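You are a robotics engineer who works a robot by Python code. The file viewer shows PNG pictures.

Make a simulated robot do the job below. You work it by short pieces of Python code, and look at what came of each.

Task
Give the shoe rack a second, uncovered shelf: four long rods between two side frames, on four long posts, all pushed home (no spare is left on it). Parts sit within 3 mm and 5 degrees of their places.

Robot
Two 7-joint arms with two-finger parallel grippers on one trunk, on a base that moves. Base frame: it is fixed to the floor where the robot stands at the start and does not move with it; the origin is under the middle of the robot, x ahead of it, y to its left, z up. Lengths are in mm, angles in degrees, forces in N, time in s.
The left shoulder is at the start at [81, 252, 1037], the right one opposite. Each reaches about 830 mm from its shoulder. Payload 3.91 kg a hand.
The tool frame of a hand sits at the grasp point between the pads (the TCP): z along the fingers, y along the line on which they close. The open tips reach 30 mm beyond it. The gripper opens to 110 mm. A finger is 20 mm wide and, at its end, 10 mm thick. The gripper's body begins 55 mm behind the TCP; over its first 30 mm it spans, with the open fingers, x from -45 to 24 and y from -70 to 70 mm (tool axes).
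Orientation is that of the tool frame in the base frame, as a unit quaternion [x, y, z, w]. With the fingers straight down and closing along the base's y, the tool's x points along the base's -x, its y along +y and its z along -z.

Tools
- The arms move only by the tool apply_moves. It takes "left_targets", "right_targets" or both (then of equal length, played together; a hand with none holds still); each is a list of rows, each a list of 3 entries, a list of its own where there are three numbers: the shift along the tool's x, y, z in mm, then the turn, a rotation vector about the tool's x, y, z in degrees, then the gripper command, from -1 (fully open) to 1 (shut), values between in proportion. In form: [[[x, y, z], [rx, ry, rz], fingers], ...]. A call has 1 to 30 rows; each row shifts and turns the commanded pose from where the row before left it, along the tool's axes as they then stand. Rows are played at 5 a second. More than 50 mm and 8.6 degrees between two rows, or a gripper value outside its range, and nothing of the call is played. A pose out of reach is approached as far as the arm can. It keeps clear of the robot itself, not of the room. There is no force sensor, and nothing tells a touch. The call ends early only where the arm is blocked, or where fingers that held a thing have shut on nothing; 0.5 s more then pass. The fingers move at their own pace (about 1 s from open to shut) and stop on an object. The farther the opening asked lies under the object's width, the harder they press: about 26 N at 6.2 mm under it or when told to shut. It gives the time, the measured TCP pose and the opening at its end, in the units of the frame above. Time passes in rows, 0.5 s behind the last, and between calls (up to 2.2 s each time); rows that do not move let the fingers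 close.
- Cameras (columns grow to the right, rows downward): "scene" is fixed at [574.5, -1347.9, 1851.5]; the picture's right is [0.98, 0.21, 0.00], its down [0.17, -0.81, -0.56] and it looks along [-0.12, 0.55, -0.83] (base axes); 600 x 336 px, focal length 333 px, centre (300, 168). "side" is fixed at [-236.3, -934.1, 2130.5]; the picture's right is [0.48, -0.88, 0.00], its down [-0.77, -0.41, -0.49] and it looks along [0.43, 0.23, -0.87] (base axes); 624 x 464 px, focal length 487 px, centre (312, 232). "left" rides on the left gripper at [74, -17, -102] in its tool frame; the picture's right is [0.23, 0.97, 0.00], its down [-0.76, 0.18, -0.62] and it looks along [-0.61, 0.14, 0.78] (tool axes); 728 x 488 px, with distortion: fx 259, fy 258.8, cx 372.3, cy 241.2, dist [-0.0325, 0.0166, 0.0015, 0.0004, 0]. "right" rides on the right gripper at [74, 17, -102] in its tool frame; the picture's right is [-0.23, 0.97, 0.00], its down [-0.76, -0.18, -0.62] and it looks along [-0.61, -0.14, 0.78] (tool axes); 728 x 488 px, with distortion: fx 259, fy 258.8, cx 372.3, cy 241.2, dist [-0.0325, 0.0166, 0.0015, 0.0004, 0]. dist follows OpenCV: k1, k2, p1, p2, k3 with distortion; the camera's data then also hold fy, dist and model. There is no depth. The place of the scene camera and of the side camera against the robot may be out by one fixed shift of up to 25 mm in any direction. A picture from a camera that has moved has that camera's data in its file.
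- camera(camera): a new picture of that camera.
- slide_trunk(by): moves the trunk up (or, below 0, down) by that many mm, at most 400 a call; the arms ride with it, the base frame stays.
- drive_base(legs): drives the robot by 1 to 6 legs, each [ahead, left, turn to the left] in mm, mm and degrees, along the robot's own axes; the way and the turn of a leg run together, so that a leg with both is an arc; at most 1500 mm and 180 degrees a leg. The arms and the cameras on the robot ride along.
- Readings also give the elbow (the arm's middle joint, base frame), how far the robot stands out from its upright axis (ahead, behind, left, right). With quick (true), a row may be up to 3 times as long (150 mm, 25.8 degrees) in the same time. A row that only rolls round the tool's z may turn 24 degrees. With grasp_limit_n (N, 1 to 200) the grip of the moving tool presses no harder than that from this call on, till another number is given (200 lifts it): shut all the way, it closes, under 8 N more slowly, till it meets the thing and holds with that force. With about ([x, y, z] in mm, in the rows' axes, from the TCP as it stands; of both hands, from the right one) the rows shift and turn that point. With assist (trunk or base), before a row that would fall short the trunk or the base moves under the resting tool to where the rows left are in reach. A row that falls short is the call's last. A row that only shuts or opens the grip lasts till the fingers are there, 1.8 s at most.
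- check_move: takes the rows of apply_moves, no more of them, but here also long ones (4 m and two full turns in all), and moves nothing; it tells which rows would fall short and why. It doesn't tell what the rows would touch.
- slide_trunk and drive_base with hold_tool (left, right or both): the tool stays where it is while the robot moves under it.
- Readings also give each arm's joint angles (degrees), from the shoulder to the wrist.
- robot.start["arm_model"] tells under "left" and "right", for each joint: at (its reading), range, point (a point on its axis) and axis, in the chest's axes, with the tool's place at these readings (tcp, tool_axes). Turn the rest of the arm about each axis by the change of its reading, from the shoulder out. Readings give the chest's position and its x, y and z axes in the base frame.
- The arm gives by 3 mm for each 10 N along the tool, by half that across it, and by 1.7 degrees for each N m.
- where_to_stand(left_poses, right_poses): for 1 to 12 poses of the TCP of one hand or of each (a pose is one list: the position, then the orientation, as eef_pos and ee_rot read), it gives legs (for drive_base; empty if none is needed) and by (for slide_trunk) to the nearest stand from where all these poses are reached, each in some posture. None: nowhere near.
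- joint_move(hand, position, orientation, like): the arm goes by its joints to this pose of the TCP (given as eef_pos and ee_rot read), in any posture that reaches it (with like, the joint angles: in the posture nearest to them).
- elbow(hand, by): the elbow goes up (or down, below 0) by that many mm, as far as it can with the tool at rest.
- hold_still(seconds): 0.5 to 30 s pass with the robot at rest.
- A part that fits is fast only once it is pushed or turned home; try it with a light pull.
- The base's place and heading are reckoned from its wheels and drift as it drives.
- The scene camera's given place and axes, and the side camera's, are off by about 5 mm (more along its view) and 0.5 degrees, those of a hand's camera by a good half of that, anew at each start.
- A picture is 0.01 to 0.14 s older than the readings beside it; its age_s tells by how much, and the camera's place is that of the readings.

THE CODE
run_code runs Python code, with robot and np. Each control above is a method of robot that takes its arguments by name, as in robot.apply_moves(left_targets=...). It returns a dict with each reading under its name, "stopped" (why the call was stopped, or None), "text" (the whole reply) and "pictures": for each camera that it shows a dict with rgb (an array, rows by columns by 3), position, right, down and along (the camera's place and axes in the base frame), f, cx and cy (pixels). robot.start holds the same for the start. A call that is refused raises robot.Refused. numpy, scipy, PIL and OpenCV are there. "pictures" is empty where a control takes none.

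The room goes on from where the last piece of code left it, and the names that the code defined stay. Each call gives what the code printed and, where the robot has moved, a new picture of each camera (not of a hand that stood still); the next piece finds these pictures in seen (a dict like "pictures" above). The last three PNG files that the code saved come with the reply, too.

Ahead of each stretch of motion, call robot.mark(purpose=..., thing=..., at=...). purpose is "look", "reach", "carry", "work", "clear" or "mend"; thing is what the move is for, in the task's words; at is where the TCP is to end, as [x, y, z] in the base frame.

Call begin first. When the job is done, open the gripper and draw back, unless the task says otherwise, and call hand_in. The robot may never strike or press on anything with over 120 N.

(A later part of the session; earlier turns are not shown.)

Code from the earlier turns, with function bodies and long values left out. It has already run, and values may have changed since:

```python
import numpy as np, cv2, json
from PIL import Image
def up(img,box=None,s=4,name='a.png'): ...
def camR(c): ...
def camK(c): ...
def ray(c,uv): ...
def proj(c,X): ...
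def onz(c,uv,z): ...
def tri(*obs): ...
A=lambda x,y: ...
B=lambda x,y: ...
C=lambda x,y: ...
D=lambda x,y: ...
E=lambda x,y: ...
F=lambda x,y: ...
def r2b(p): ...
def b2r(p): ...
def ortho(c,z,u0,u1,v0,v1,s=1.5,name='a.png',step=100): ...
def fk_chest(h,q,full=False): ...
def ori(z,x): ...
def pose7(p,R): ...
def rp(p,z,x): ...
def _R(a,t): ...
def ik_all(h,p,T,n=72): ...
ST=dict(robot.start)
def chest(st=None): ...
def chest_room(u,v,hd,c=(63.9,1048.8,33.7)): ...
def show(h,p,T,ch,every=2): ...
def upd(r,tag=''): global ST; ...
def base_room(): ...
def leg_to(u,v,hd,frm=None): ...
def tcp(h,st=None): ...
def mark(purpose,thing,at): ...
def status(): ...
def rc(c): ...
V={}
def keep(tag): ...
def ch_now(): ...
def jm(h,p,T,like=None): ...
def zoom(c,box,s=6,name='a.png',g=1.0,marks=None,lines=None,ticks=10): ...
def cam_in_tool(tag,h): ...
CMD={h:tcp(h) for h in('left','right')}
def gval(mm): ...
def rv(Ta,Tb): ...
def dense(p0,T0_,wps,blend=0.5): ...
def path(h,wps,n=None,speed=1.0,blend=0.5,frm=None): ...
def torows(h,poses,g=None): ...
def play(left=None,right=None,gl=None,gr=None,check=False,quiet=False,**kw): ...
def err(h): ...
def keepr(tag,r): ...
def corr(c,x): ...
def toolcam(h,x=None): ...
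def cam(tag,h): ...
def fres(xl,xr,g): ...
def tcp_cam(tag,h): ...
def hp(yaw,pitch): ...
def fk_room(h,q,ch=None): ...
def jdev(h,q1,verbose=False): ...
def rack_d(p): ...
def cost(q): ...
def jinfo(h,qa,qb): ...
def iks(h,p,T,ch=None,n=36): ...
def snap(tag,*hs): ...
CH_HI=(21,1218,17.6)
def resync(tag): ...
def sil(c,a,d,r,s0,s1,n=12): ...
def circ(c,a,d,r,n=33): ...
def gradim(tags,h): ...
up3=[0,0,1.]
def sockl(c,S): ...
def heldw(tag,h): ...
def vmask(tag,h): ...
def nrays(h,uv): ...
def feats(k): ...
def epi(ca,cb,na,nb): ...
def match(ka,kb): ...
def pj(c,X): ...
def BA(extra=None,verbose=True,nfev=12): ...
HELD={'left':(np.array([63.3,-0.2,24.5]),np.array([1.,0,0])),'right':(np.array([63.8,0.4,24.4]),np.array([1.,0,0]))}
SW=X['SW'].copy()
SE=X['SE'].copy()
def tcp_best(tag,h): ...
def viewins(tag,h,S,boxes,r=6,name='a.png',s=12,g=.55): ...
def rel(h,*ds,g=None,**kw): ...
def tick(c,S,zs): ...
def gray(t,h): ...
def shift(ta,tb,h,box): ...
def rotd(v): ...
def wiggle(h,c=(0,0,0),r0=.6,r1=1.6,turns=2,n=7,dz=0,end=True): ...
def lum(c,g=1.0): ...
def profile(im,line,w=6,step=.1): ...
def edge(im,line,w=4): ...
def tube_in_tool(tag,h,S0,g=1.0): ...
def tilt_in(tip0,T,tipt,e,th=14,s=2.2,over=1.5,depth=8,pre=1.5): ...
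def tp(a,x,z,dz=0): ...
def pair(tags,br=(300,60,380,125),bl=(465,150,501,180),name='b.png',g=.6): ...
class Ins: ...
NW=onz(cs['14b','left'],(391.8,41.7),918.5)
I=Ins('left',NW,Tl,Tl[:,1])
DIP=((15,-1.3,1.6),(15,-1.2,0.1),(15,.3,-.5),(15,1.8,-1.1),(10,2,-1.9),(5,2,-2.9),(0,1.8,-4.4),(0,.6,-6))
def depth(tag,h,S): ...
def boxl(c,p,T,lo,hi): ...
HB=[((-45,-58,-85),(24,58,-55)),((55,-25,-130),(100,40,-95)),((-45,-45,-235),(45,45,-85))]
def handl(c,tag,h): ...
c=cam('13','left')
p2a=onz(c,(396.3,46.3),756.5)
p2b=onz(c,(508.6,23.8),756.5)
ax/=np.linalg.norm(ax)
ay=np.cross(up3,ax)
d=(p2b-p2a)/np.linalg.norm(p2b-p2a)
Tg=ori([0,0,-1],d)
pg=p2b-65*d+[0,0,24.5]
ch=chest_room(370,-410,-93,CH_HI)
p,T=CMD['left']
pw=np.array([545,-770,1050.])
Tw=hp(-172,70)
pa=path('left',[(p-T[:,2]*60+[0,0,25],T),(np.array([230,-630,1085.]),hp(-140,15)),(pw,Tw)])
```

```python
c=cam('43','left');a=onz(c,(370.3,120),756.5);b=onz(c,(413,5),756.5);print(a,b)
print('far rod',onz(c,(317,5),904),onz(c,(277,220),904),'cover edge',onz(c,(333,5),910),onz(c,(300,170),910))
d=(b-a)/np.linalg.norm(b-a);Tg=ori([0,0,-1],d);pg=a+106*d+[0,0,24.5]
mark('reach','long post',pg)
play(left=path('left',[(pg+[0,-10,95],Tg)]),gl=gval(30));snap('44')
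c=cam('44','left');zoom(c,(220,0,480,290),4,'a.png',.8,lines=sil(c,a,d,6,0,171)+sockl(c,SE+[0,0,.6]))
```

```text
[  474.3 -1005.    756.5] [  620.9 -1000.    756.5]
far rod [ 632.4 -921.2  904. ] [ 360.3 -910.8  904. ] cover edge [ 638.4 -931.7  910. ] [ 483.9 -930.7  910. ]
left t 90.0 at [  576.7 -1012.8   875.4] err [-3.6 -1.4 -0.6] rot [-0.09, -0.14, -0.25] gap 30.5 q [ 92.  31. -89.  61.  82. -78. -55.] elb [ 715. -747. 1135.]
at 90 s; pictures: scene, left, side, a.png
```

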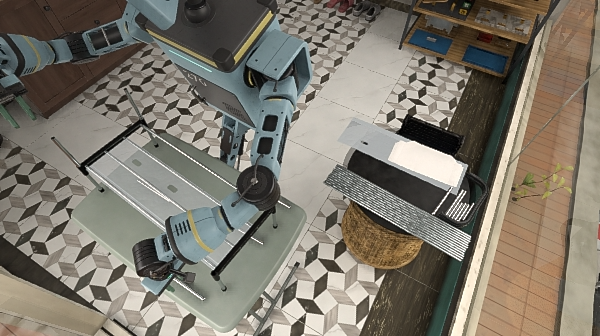

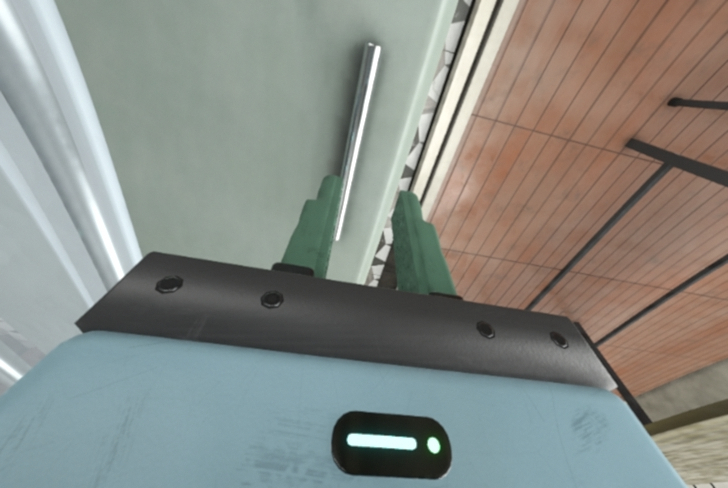

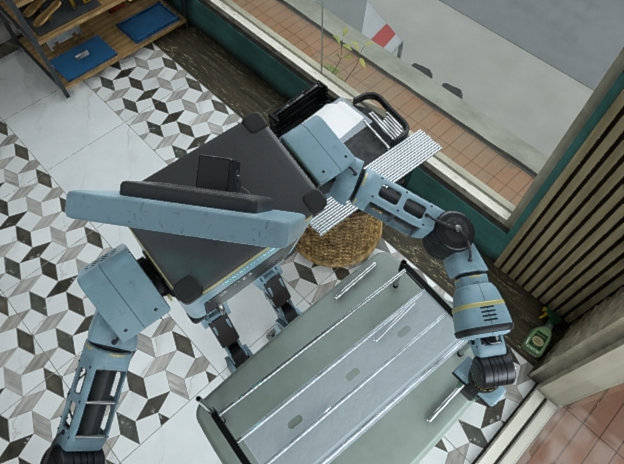

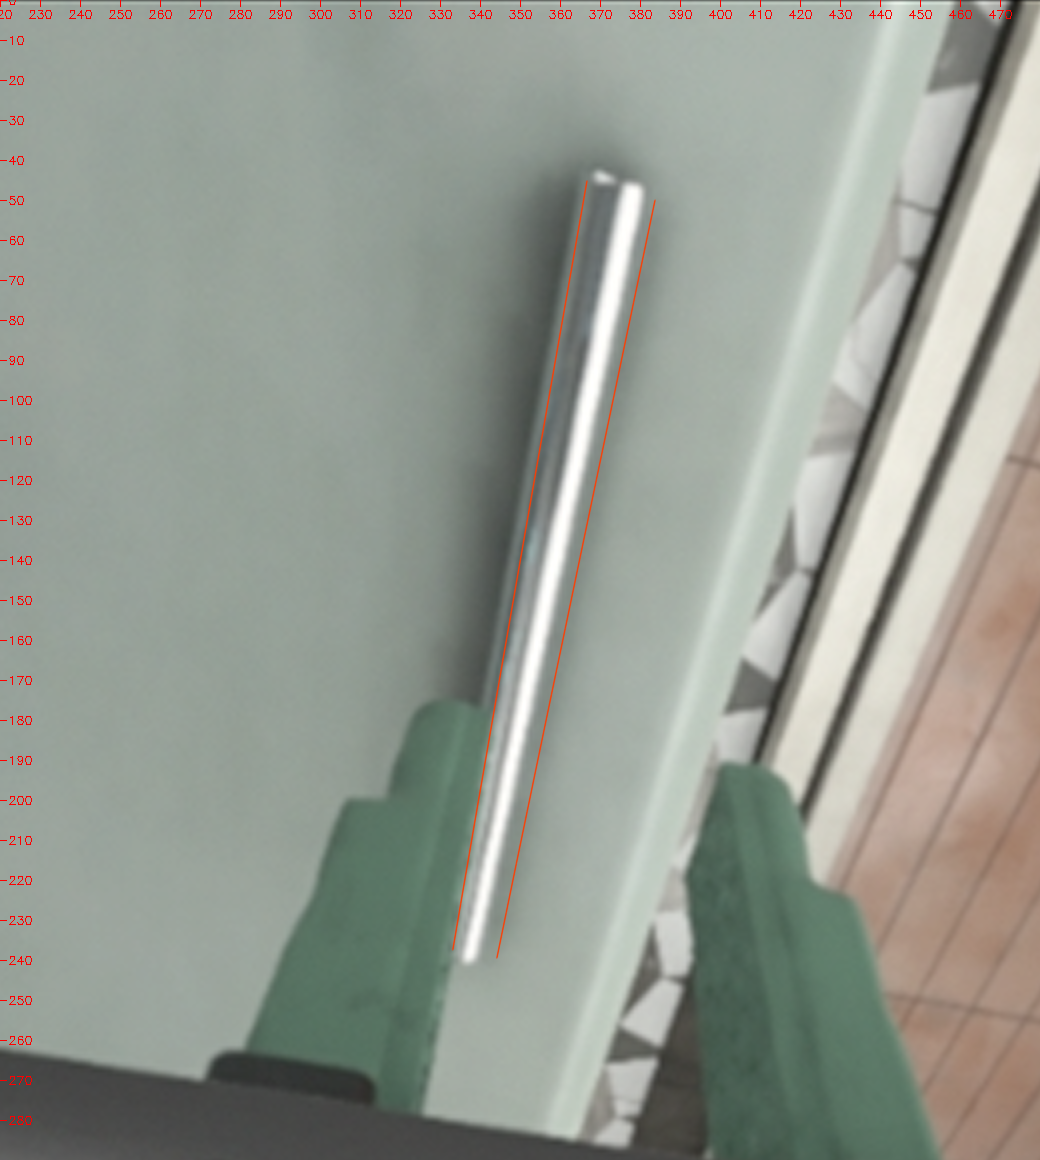

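```python
for z in(752,756.5,760): 
    a=onz(c,(336.3,240.5),z+5);b=onz(c,(373.3,44),z);print(z,a,b,np.linalg.norm((b-a)[:2]))
print('cover edge',onz(c,(53,0),910),onz(c,(140,250),910))
a=onz(c,(336.3,240.5),761.5);a=onz(c,(336.3,240.5),757);b=onz(c,(373.3,44),757);d=(b-a)/np.linalg.norm(b-a);Tg=ori([0,0,-1],d);pg=b-64*d;pg[2]=784
CMD['left']=tcp_best('44','left')
play(left=path('left',[(pg+[0,-2,35],Tg),(pg,Tg)],speed=.6));snap('45')
c=cam('45','left');zoom(c,(320,50,440,230),7,'a.png',.8,lines=sil(c,b,d,6,-100,0))
```

```text
752 [  471.2 -1002.9   757. ] [ 646.7 -997.3  752. ] 175.64009015707663
756.5 [  474.9 -1002.8   761.5] [ 646.8 -997.3  756.5] 172.0357141653643
760 [  477.7 -1002.7   765. ] [ 646.9 -997.3  760. ] 169.23231061922235
cover edge [ 639.2 -936.8  910. ] [ 574.7 -933.3  910. ]
left t 91.7 at [  584.6 -1000.1   781.6] err [ 1.7 -0.8 -2.4] rot [0.0, 0.0, -0.02] gap 30.5 q [ 84.  27. -91.  52.  80. -68. -59.] elb [ 698. -741. 1088.]
at 92 s; pictures: scene, left, side, a.png
```

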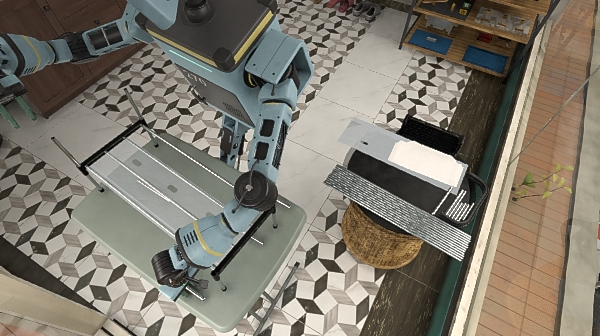

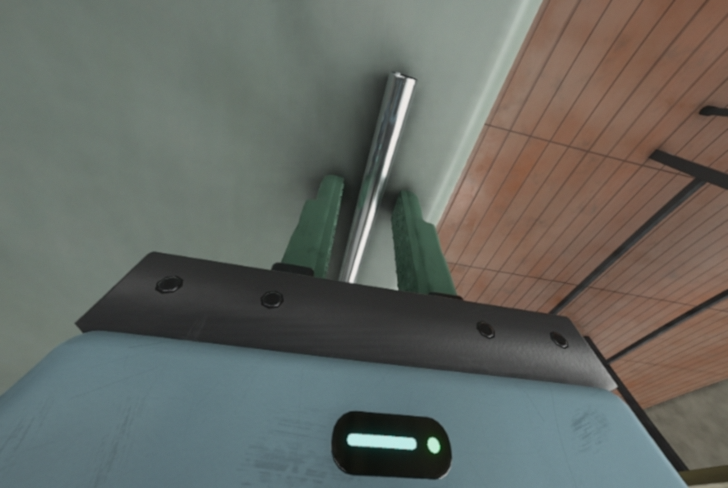

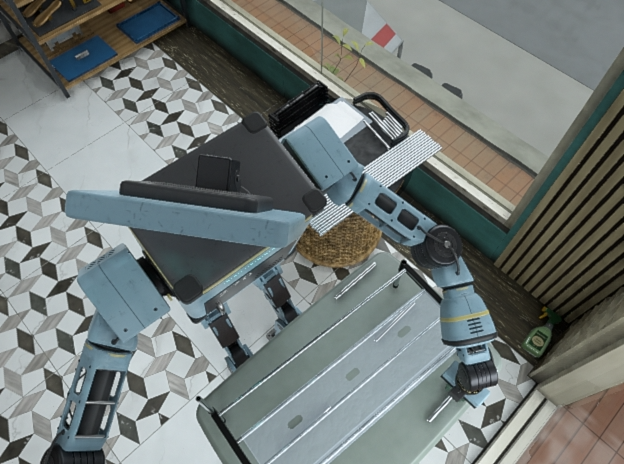

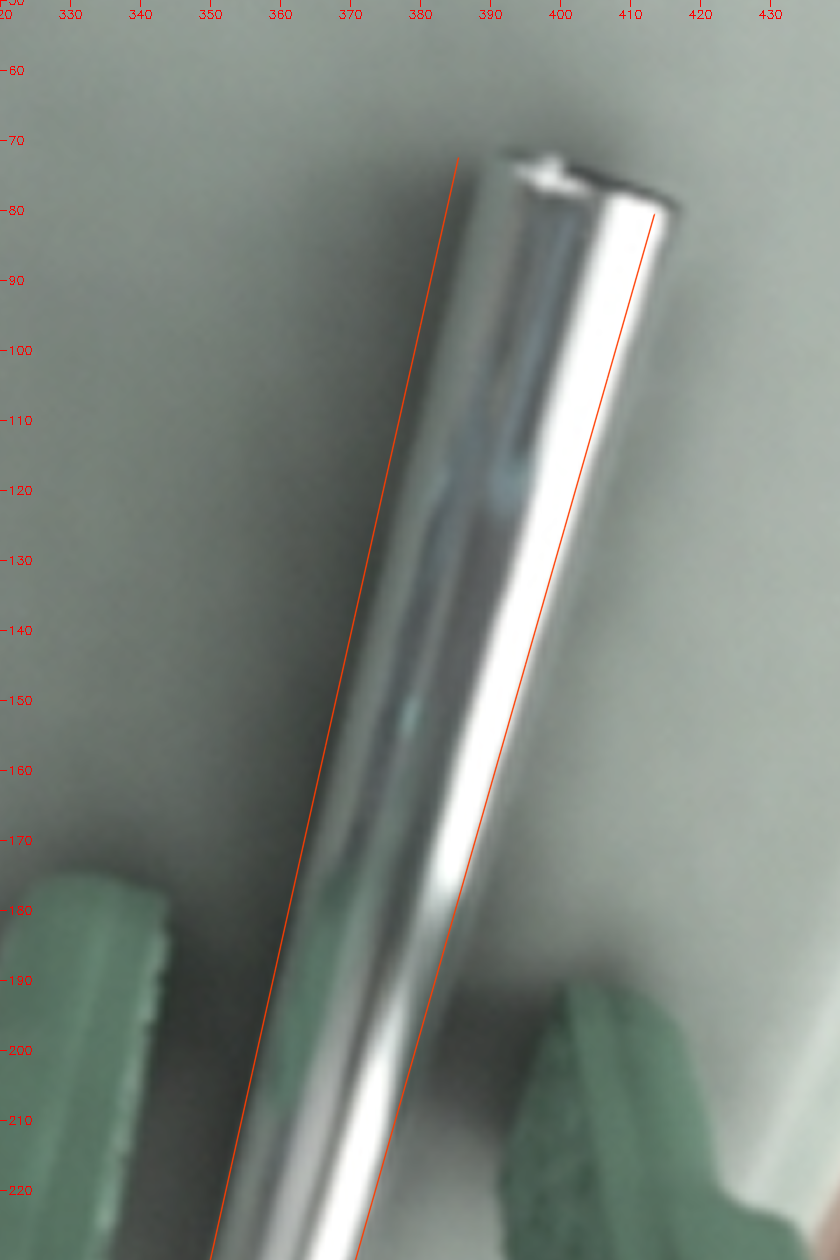

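```python
play(left=[CMD['left']],gl=[1]);snap('46');assert 9<ST['left_finger_gap']<14
CMD['left']=tcp_best('46','left');p,T=CMD['left'];print(p)
SE0=SE+[-1,2,.6];Tl=hp(-140,32);pl=SE0-hp(-140,0)[:,2]*42+[0,0,108]
mark('carry','long post',pl)
pa=path('left',[(p+[0,-4,200],T),(pl,Tl)],blend=.3)
if 'every row' in play(left=pa,check=True):
    play(left=pa);snap('47');c=cam('47','left');a,d=heldw('47','left');c2=cam('47','right');u,v=pj(c2,a)[0].astype(int)
    Image.fromarray(np.hstack([zoom(c,(365,10,425,90),12,None,.5,lines=sockl(c,SE0)+sil(c,a,d,6,-40,0)),zoom(c2,(u-30,v-15,u+30,v+65),12,None,.6,lines=sil(c2,a,d,6,-171,0))])).save('a.png')
```

```text
left t 92.2 at [  584.4 -1000.1   781.5] err [ 1.5 -0.8 -2.5] rot [-0.03, 0.11, -0.13] gap 11.3 q [ 84.  27. -91.  52.  80. -68. -59.] elb [ 698. -741. 1088.]
[  584.6 -1000.    781.8]
every row is in reach
left t 95.6 at [ 711.  -911.7 1025.9] err [ 0.2  0.6 -0.6] rot [0.19, 0.18, 0.32] gap 11.3 q [ 73.  85. -68. 103. 132. -34. -59.] elb [ 910. -515. 1191.]
at 96 s; pictures: scene, left, side, a.png
```

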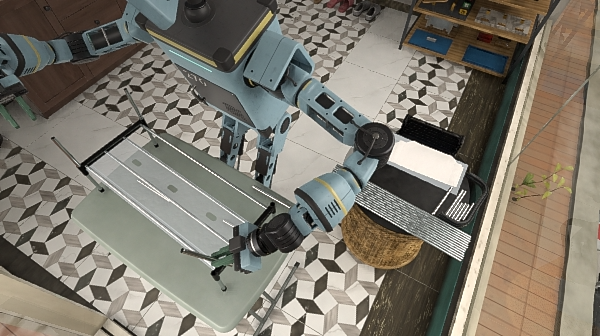

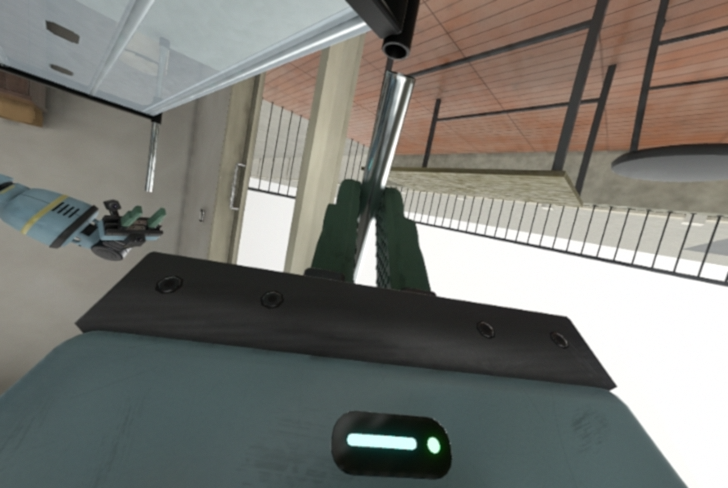

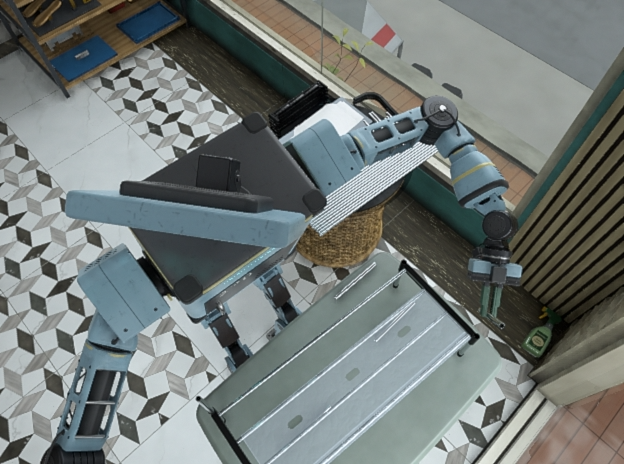

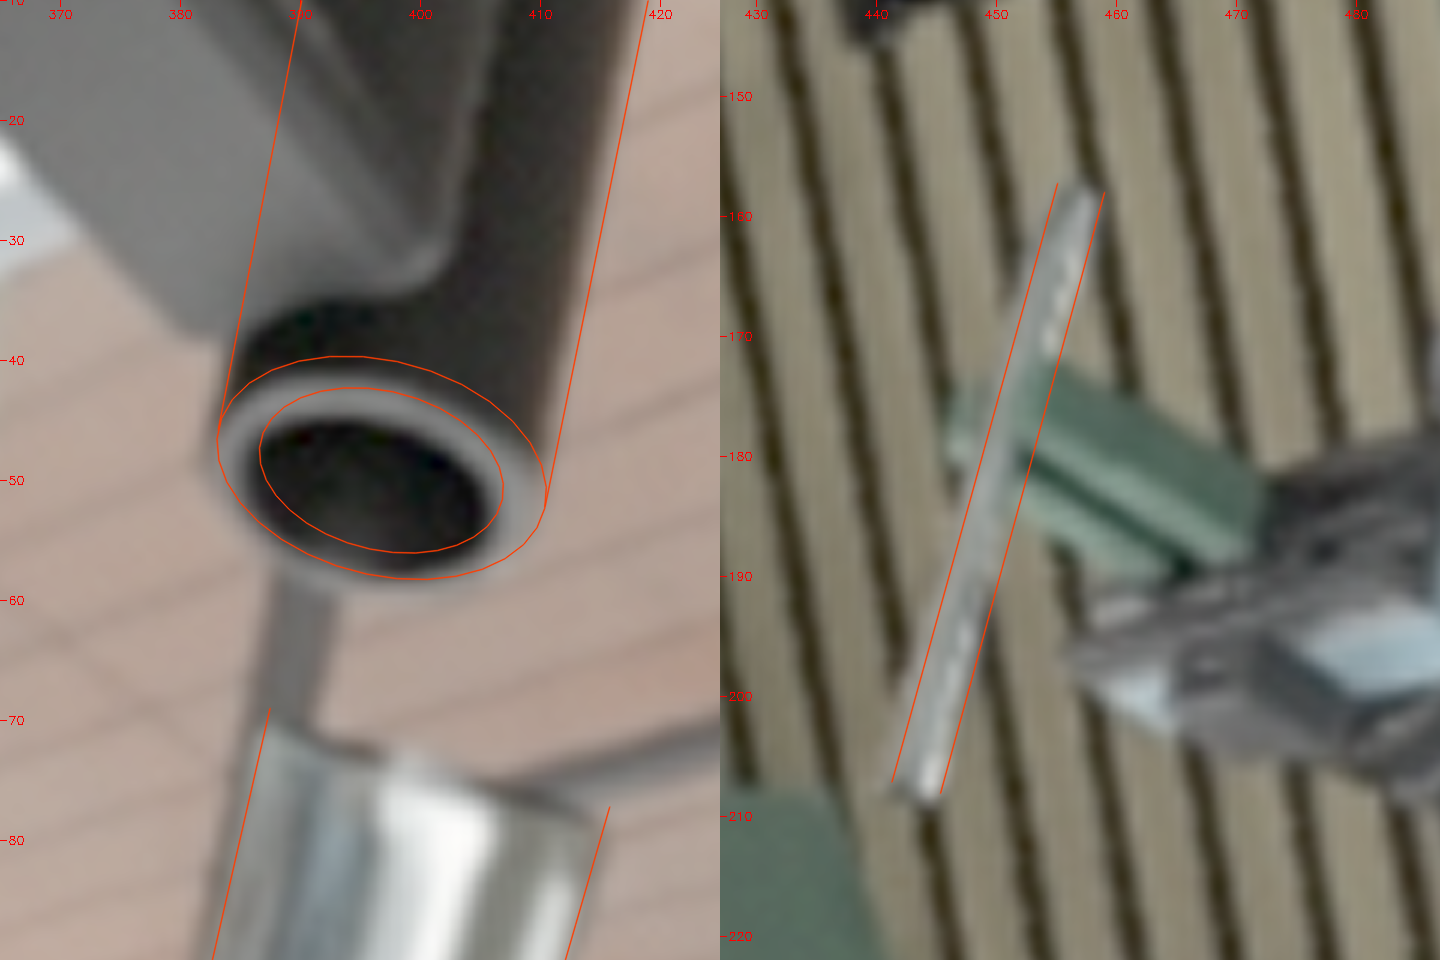

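```python
def camb(tag,h):
    p,T=tcp_best(tag,h);c=toolcam(h);c['rgb']=V[tag][h]['rgb'];c['position']=p+T@c['position']
    for k in('right','down','along'): c[k]=T@c[k]
    return c
def heldw(tag,h):
    p,T=tcp_best(tag,h);return p+T@HELD[h][0],T@HELD[h][1]
def viewins(tag,h,S,boxes,r=6,name='a.png',g=.55):
    a,d=heldw(tag,h);print('tip-socket',a-S,'dir',np.round(d,3).tolist());ims=[]
    for hh,w in boxes:
        c=camb(tag,hh);u,v=pj(c,(a+S)/2)[0];u,v=int(u),int(v)
        ims.append(zoom(c,(u-w,v-w,u+w,v+w),720/(2*w),None,g,lines=sockl(c,S)+sil(c,a,d,r,-40,0)+[circ(c,a,d,r)]))
    Image.fromarray(np.hstack(ims)).save(name)
SE1=onz(camb('47','left'),(395.7,50.5),918.5);print(SE1)
HELD['left']=(np.array([62.8,-0.2,24.5]),np.array([1.,0,0]))
CMD['left']=tcp_best('47','left');Tl=hp(-140,0);I=Ins('left',SE1,Tl,Tl[:,1])
play(left=path('left',[I(15,-1.5,22),I(15,-1.5,5)]));snap('48');viewins('48','left',SE1,[('left',36),('right',15)])
```

```text
[ 678.3 -939.4  918.5]
left t 97.5 at [ 706.4 -934.5  984.7] err [-0.3  0.5  0.6] rot [-0.47, 0.01, -0.4] gap 11.3 q [ 25.  60. -17.  86. 160. -44. -88.] elb [ 863. -511. 1046.]
tip-socket [-0.6  1.8  6.6] dir [-0.165, 0.192, -0.967]
at 98 s; pictures: scene, left, side, a.png
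```

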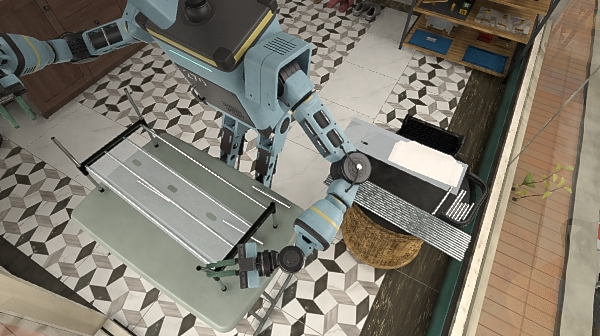

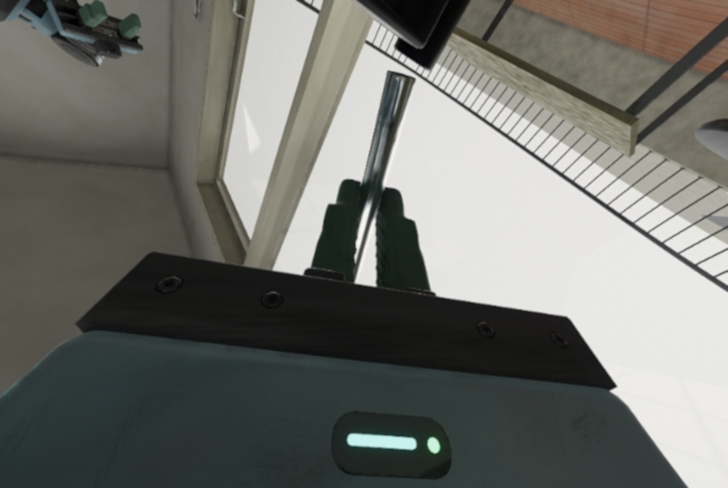

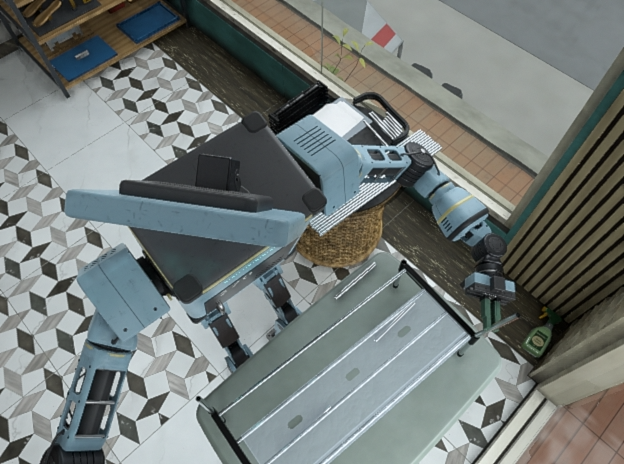

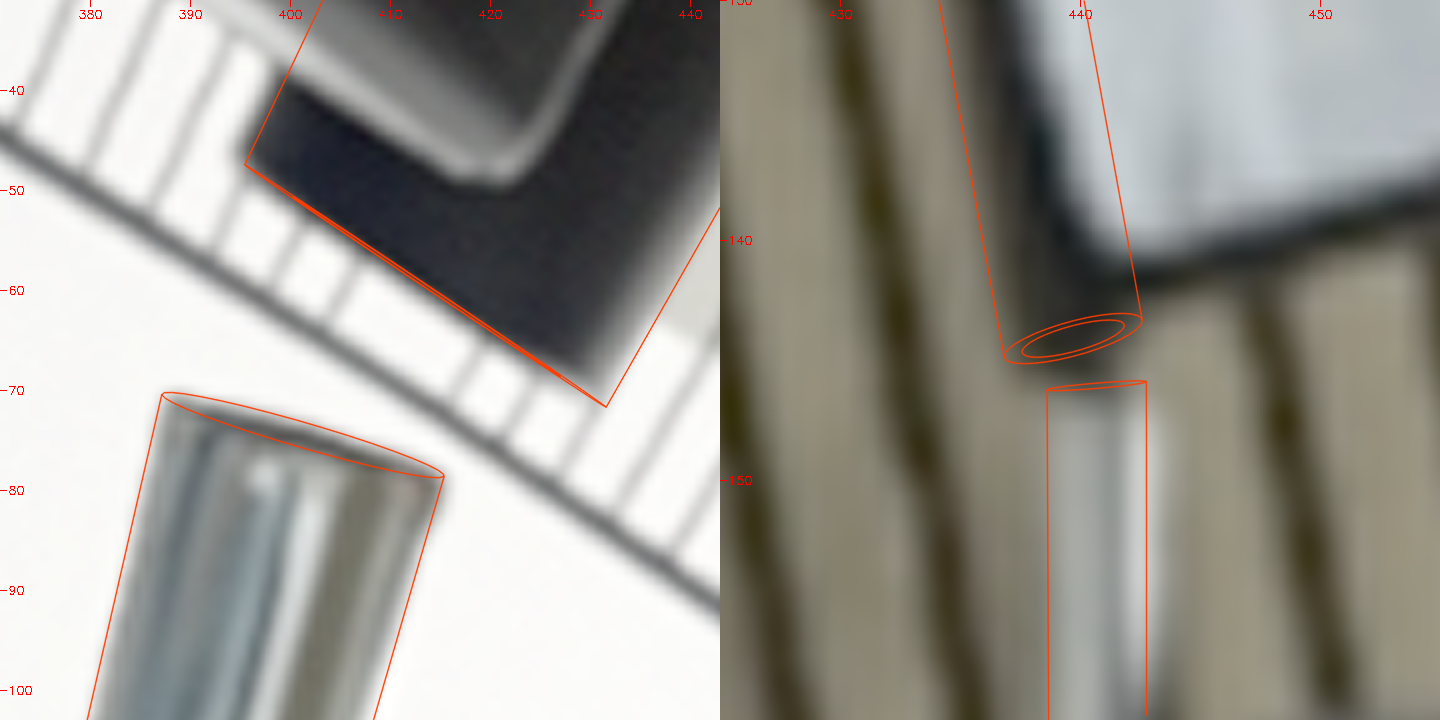

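```python
I.off=Tl[:,2]*.7+[0,0,-1.4]
mark('work','long post',I(0,0,-25)[0])
play(left=[I(*a) for a in DIP]);snap('49')
if depth('49','left',SE1)>3.5:
    play(left=[I(0,.3,z) for z in(-13,-20,-24,-28)]);snap('50');depth('50','left',SE1)
```

```text
left t 99.6 at [ 695.6 -924.2  975.5] err [-1.5  0.5  1.6] rot [-0.1, 0.32, -0.32] gap 11.3 q [ 20.  49.  -2.  88. 140. -48. -91.] elb [ 833. -494.  994.]
depth [1.4 0.8 5.9]
left t 100.8 at [ 697.3 -925.2  956. ] err [ 0.4 -0.8  4.1] rot [-0.46, 0.29, -0.32] gap 11.3 q [ 20.  47.  -2.  86. 139. -50. -93.] elb [ 823. -498.  985.]
depth [ 0.5  1.8 24.5]
at 101 s; pictures: scene, left, side
```

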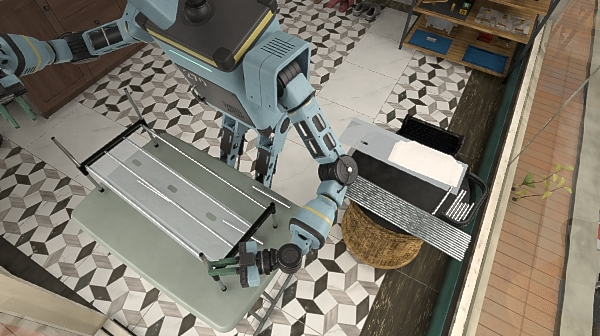

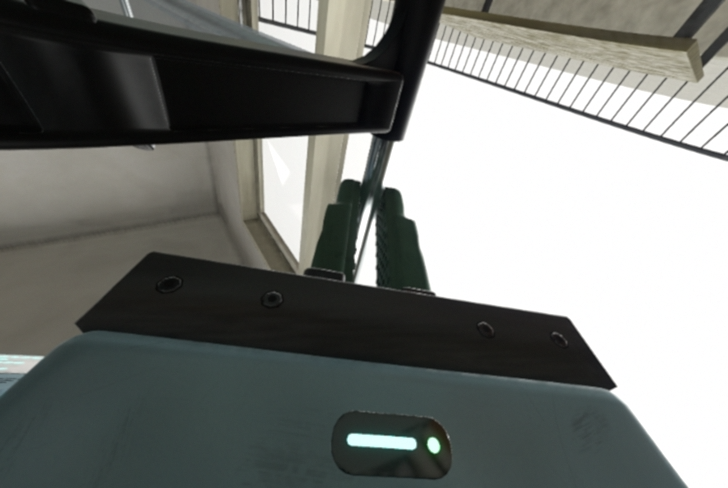

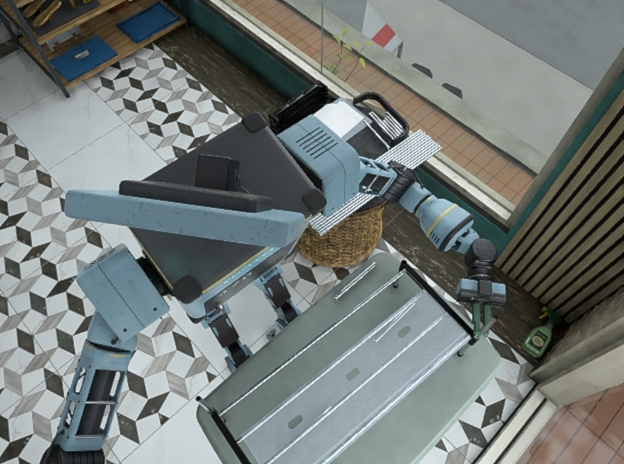

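```python
mark('clear','long post',[725,-850,1040])
play(left=[I(0,.3,-25.5),I(0,.3,-25.5)],gl=[1,gval(32)],quiet=True)
p,T=CMD['left'];pw=np.array([690,-830,1030.]);Tw=hp(-165,55)
pa=path('left',[(p-T[:,2]*65+[0,0,20],T),(np.array([730,-850,1030.]),hp(-150,25)),(pw,Tw)])
if 'every row' in play(left=pa,check=True):
    play(left=pa);snap('51')
    mark('reach','long post',[636,-583,782])
    r=upd(robot.drive_base(legs=[leg_to(325,-180,-92)]));resync('52');status()
    Tg=ori([0,0,-1],[1,0,0]);pa=path('left',[(np.array([640,-565,885.]),Tg)])
    if 'every row' in play(left=pa,check=True): play(left=pa);snap('53')
```

```text
every row is in reach
left t 104.5 at [ 689.6 -829.1 1029.6] err [-0.4  0.9 -0.4] rot [-0.32, 0.02, -0.06] gap 31.9 q [-10. 104.  14. 111. 129. -52. -64.] elb [ 905. -525. 1277.]
t 106.8 base [ 316.6 -183.2  -92. ] trunk [-468.0, 46.0] out [575.0, 280.0, 646.0, 586.0]
left [ 677.2 -609.3 1030.1] z [-0.553, -0.153, -0.819] x [0.791, 0.212, -0.574] gap 31.9 q [-10. 104.  14. 111. 129. -52. -64.] elb [ 890. -307. 1276.]
right [ -37.2 -695.6 1128. ] z [0.796, -0.208, -0.569] x [-0.549, 0.148, -0.823] gap 36.4 q [ 68.  53. -21.  85. 110. -90. -54.] elb [-200. -380. 1102.]
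every row is in reach
left t 108.7 at [ 639.3 -565.   884.9] err [-0.7 -0.  -0.1] rot [0.04, 0.36, -0.15] gap 31.9 q [-39. 138.  14. 120.  90. -34. -27.] elb [ 778. -459. 1327.]
at 109 s; pictures: scene, right, left, side
```

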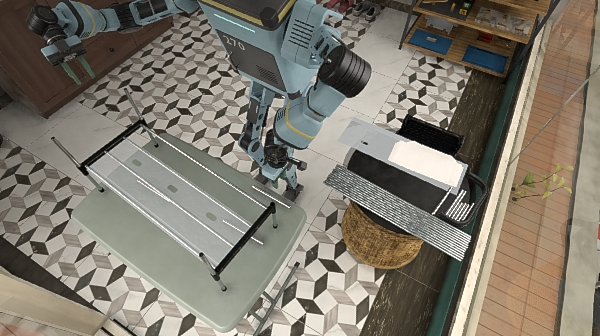

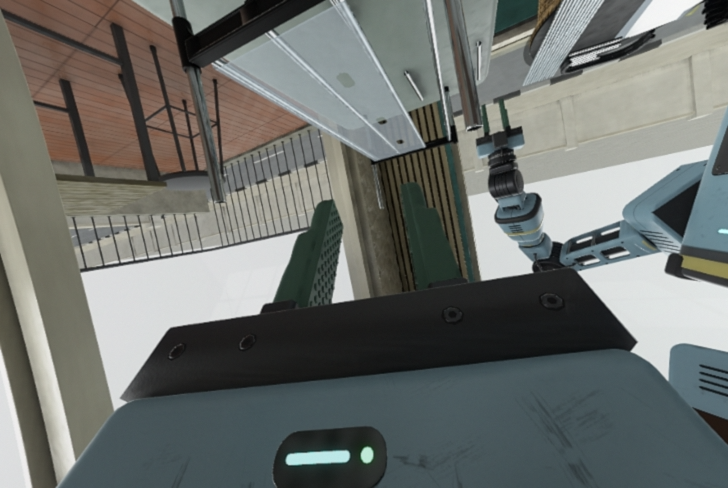

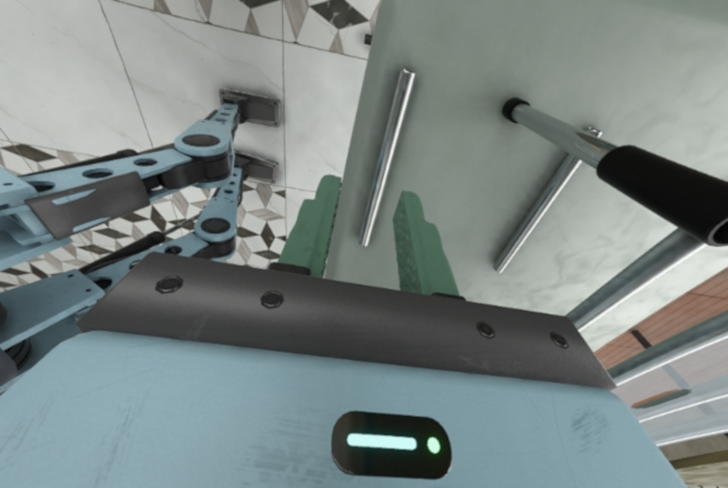

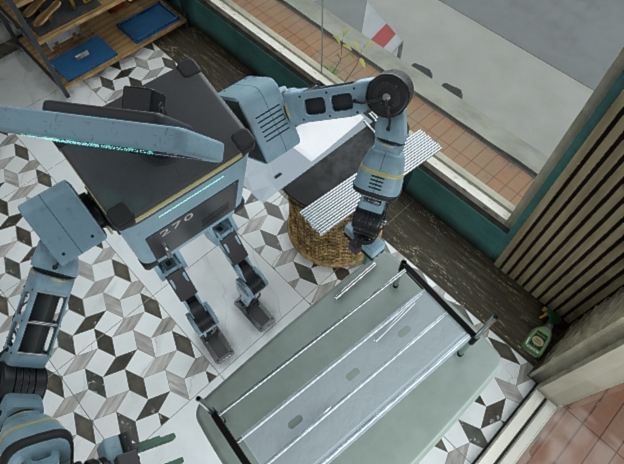

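```python
c=camb('53','left');a=onz(c,(364,245.5),757);b=onz(c,(408.3,70.5),757);d=(b-a)/np.linalg.norm(b-a);print(a,b,np.linalg.norm(b-a))
zoom(c,(340,55,440,255),5,'a.png',.8,lines=sil(c,b,d,6,-171,0))
Tg=ori([0,0,-1],d);pg=b-64*d;pg[2]=782
CMD['left']=tcp_best('53','left')
pa=path('left',[(pg+[0,2,35],Tg),(pg,Tg)],speed=.7)
if 'every row' in play(left=pa,check=True):
    play(left=pa);snap('54')
    c=camb('54','left');zoom(c,(320,50,440,230),6,'b.png',.8,lines=sil(c,b,d,6,-100,0))
```

```text
[ 523.  -584.2  757. ] [ 697.  -581.3  757. ] 173.96754540736424
every row is in reach
left t 110.2 at [ 632.6 -583.1  781.9] err [-0.4 -0.7 -0.1] rot [0.05, -0.22, 0.16] gap 31.9 q [-61. 140.  24. 106.  80. -32. -21.] elb [ 767. -496. 1240.]
at 110 s; pictures: scene, left, side, a.png, b.png
```

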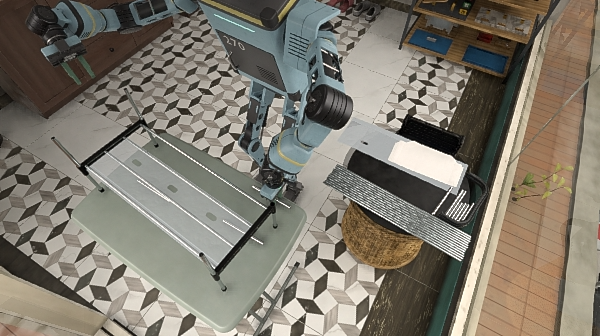

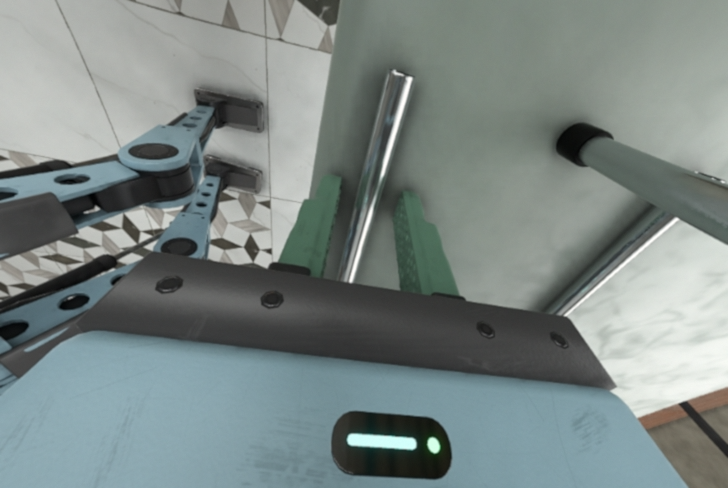

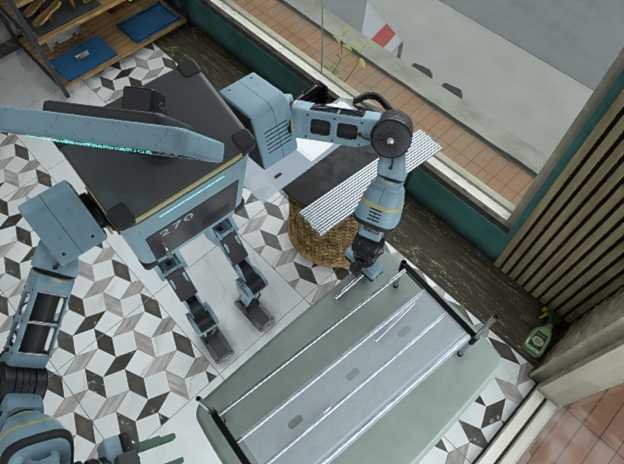

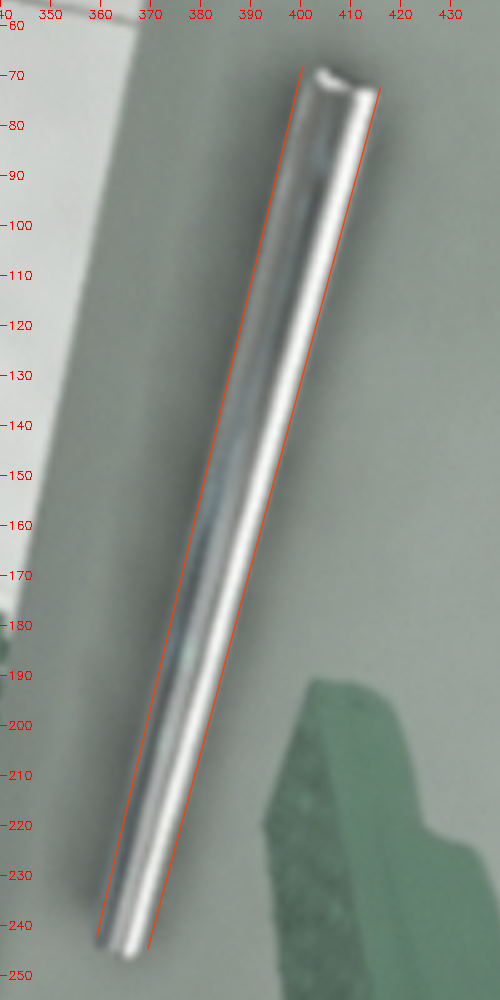

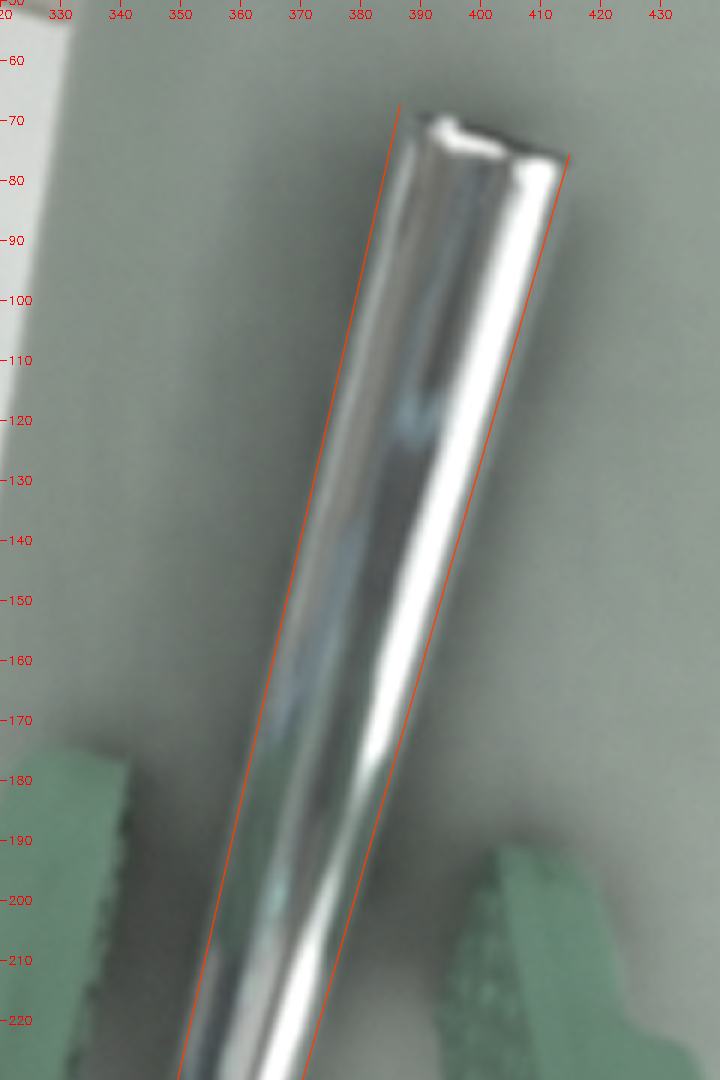

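```python
play(left=[CMD['left']],gl=[1]);snap('55');assert 9<ST['left_finger_gap']<14
CMD['left']=tcp_best('55','left');p,T=CMD['left'];print(p)
HELD['left']=(np.array([63.7,-0.2,24.6]),np.array([1.,0,0]))
NE0=np.array([690,-671,918.5]);Tl=hp(-120,32);pl=NE0-hp(-120,0)[:,2]*42+[0,0,108]
mark('carry','long post',pl)
pa=path('left',[(p+[25,4,200],T),(pl,Tl)],blend=.4)
I=Ins('left',NE0,hp(-120,0),hp(-120,0)[:,1])
if 'every row' in play(left=pa+[I(15,-1.5,5),I(0,0,-25)],check=True):
    play(left=pa);snap('56');c=camb('56','left');a,d=heldw('56','left');c2=camb('56','right');u,v=pj(c2,a)[0].astype(int)
    Image.fromarray(np.hstack([zoom(c,(365,10,425,90),12,None,.5,lines=sockl(c,NE0)+sil(c,a,d,6,-40,0)),zoom(c2,(u-30,v-15,u+30,v+65),12,None,.6,lines=sil(c2,a,d,6,-171,0))])).save('a.png')
```

```text
left t 110.7 at [ 632.6 -583.1  782. ] err [-0.4 -0.7  0. ] rot [0.05, -0.22, 0.27] gap 11.3 q [-61. 140.  24. 106.  80. -32. -21.] elb [ 767. -496. 1240.]
[ 633.2 -583.2  782. ]
every row is in reach
left t 114.4 at [ 709.6 -634.3 1027.1] err [-1.4  0.4  0.6] rot [-0.38, -0.21, -0.0] gap 11.3 q [ -5.  60.  26. 123.  78. -48. -14.] elb [ 864. -202. 1058.]
at 114 s; pictures: scene, left, side, a.png
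```

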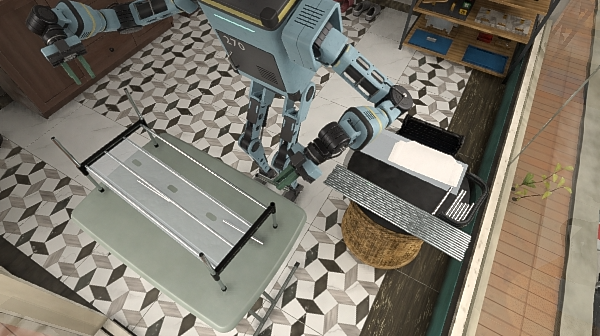

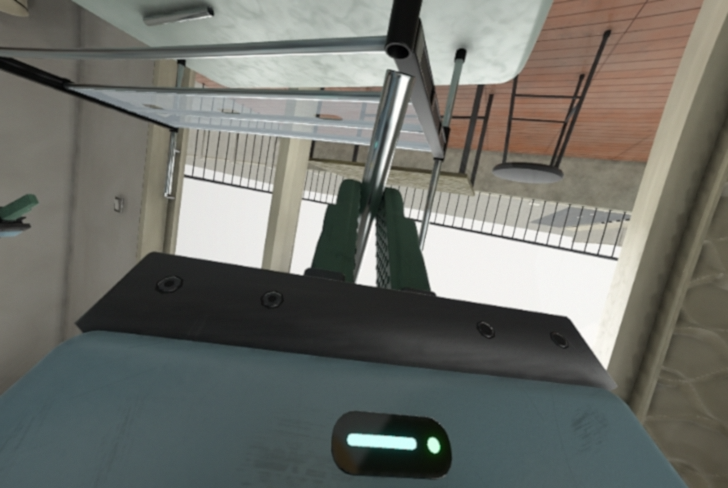

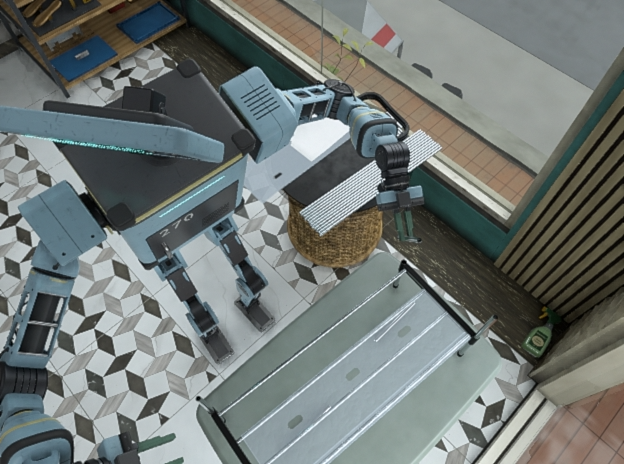

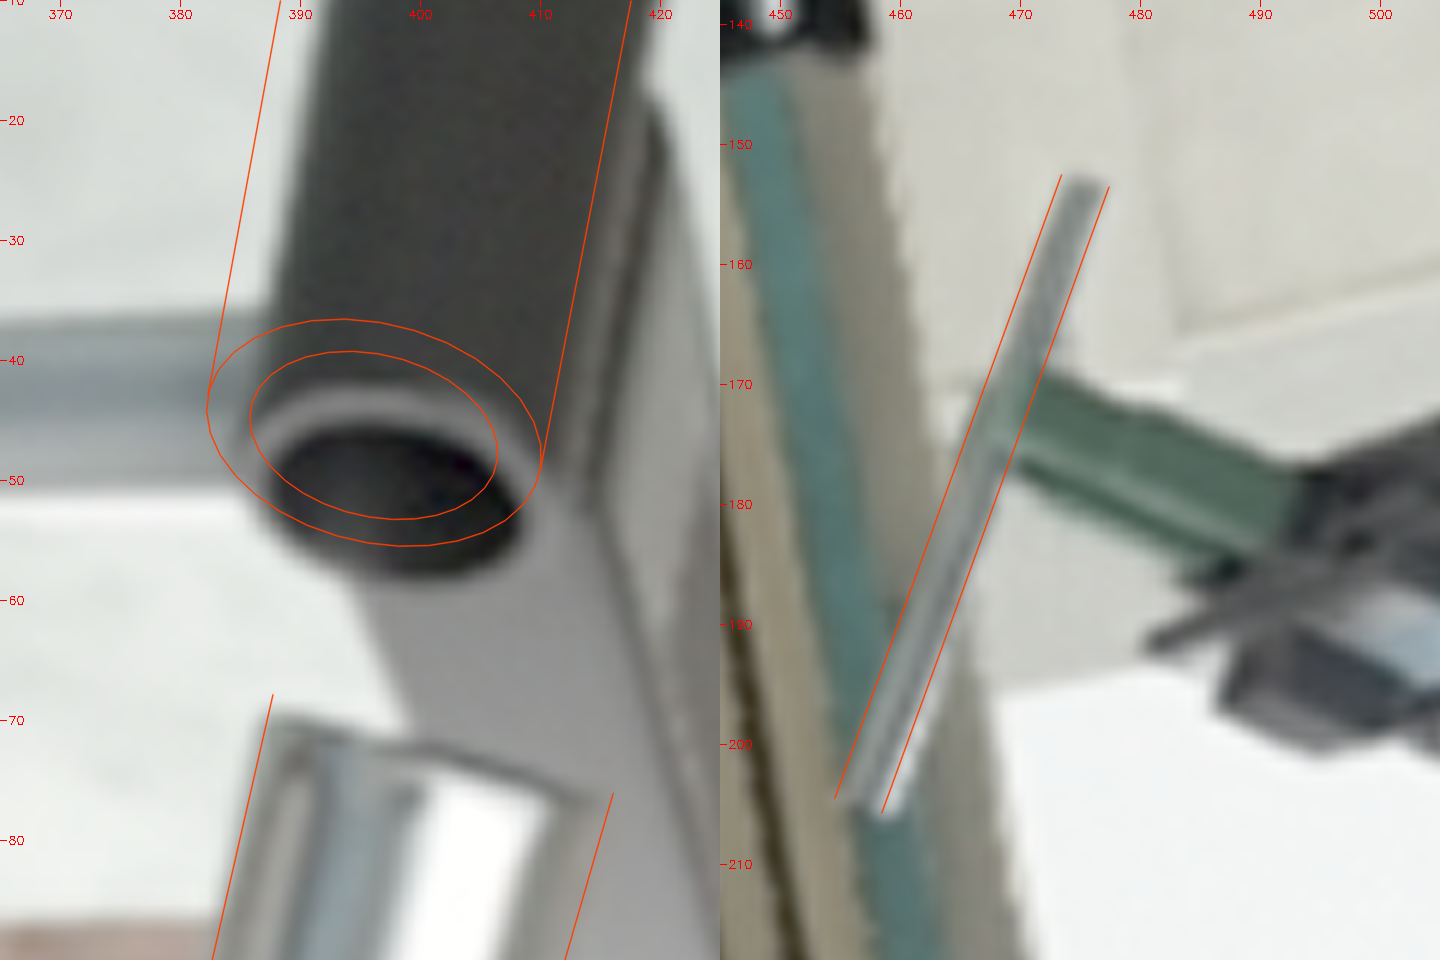

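```python
NE1=onz(camb('56','left'),(398.3,51.2),918.5);print(NE1)
HELD['left']=(np.array([63.4,-0.2,24.8]),np.array([1.,0,0]))
CMD['left']=tcp_best('56','left');Tl=hp(-120,0);I=Ins('left',NE1,Tl,Tl[:,1])
play(left=path('left',[I(15,-1.5,22),I(15,-1.5,5)]));snap('57');viewins('57','left',NE1,[('left',36),('right',15)])
```

```text
[ 690.1 -675.3  918.5]
left t 115.9 at [ 717.6 -662.4  983.8] err [ 2.  -1.  -0.9] rot [0.21, 0.34, -0.07] gap 11.3 q [  5.  31.  23. 107. 108. -40. -53.] elb [ 755. -199.  936.]
tip-socket [0.5 0.5 4.2] dir [-0.23, 0.133, -0.964]
at 116 s; pictures: scene, left, side, a.png
```

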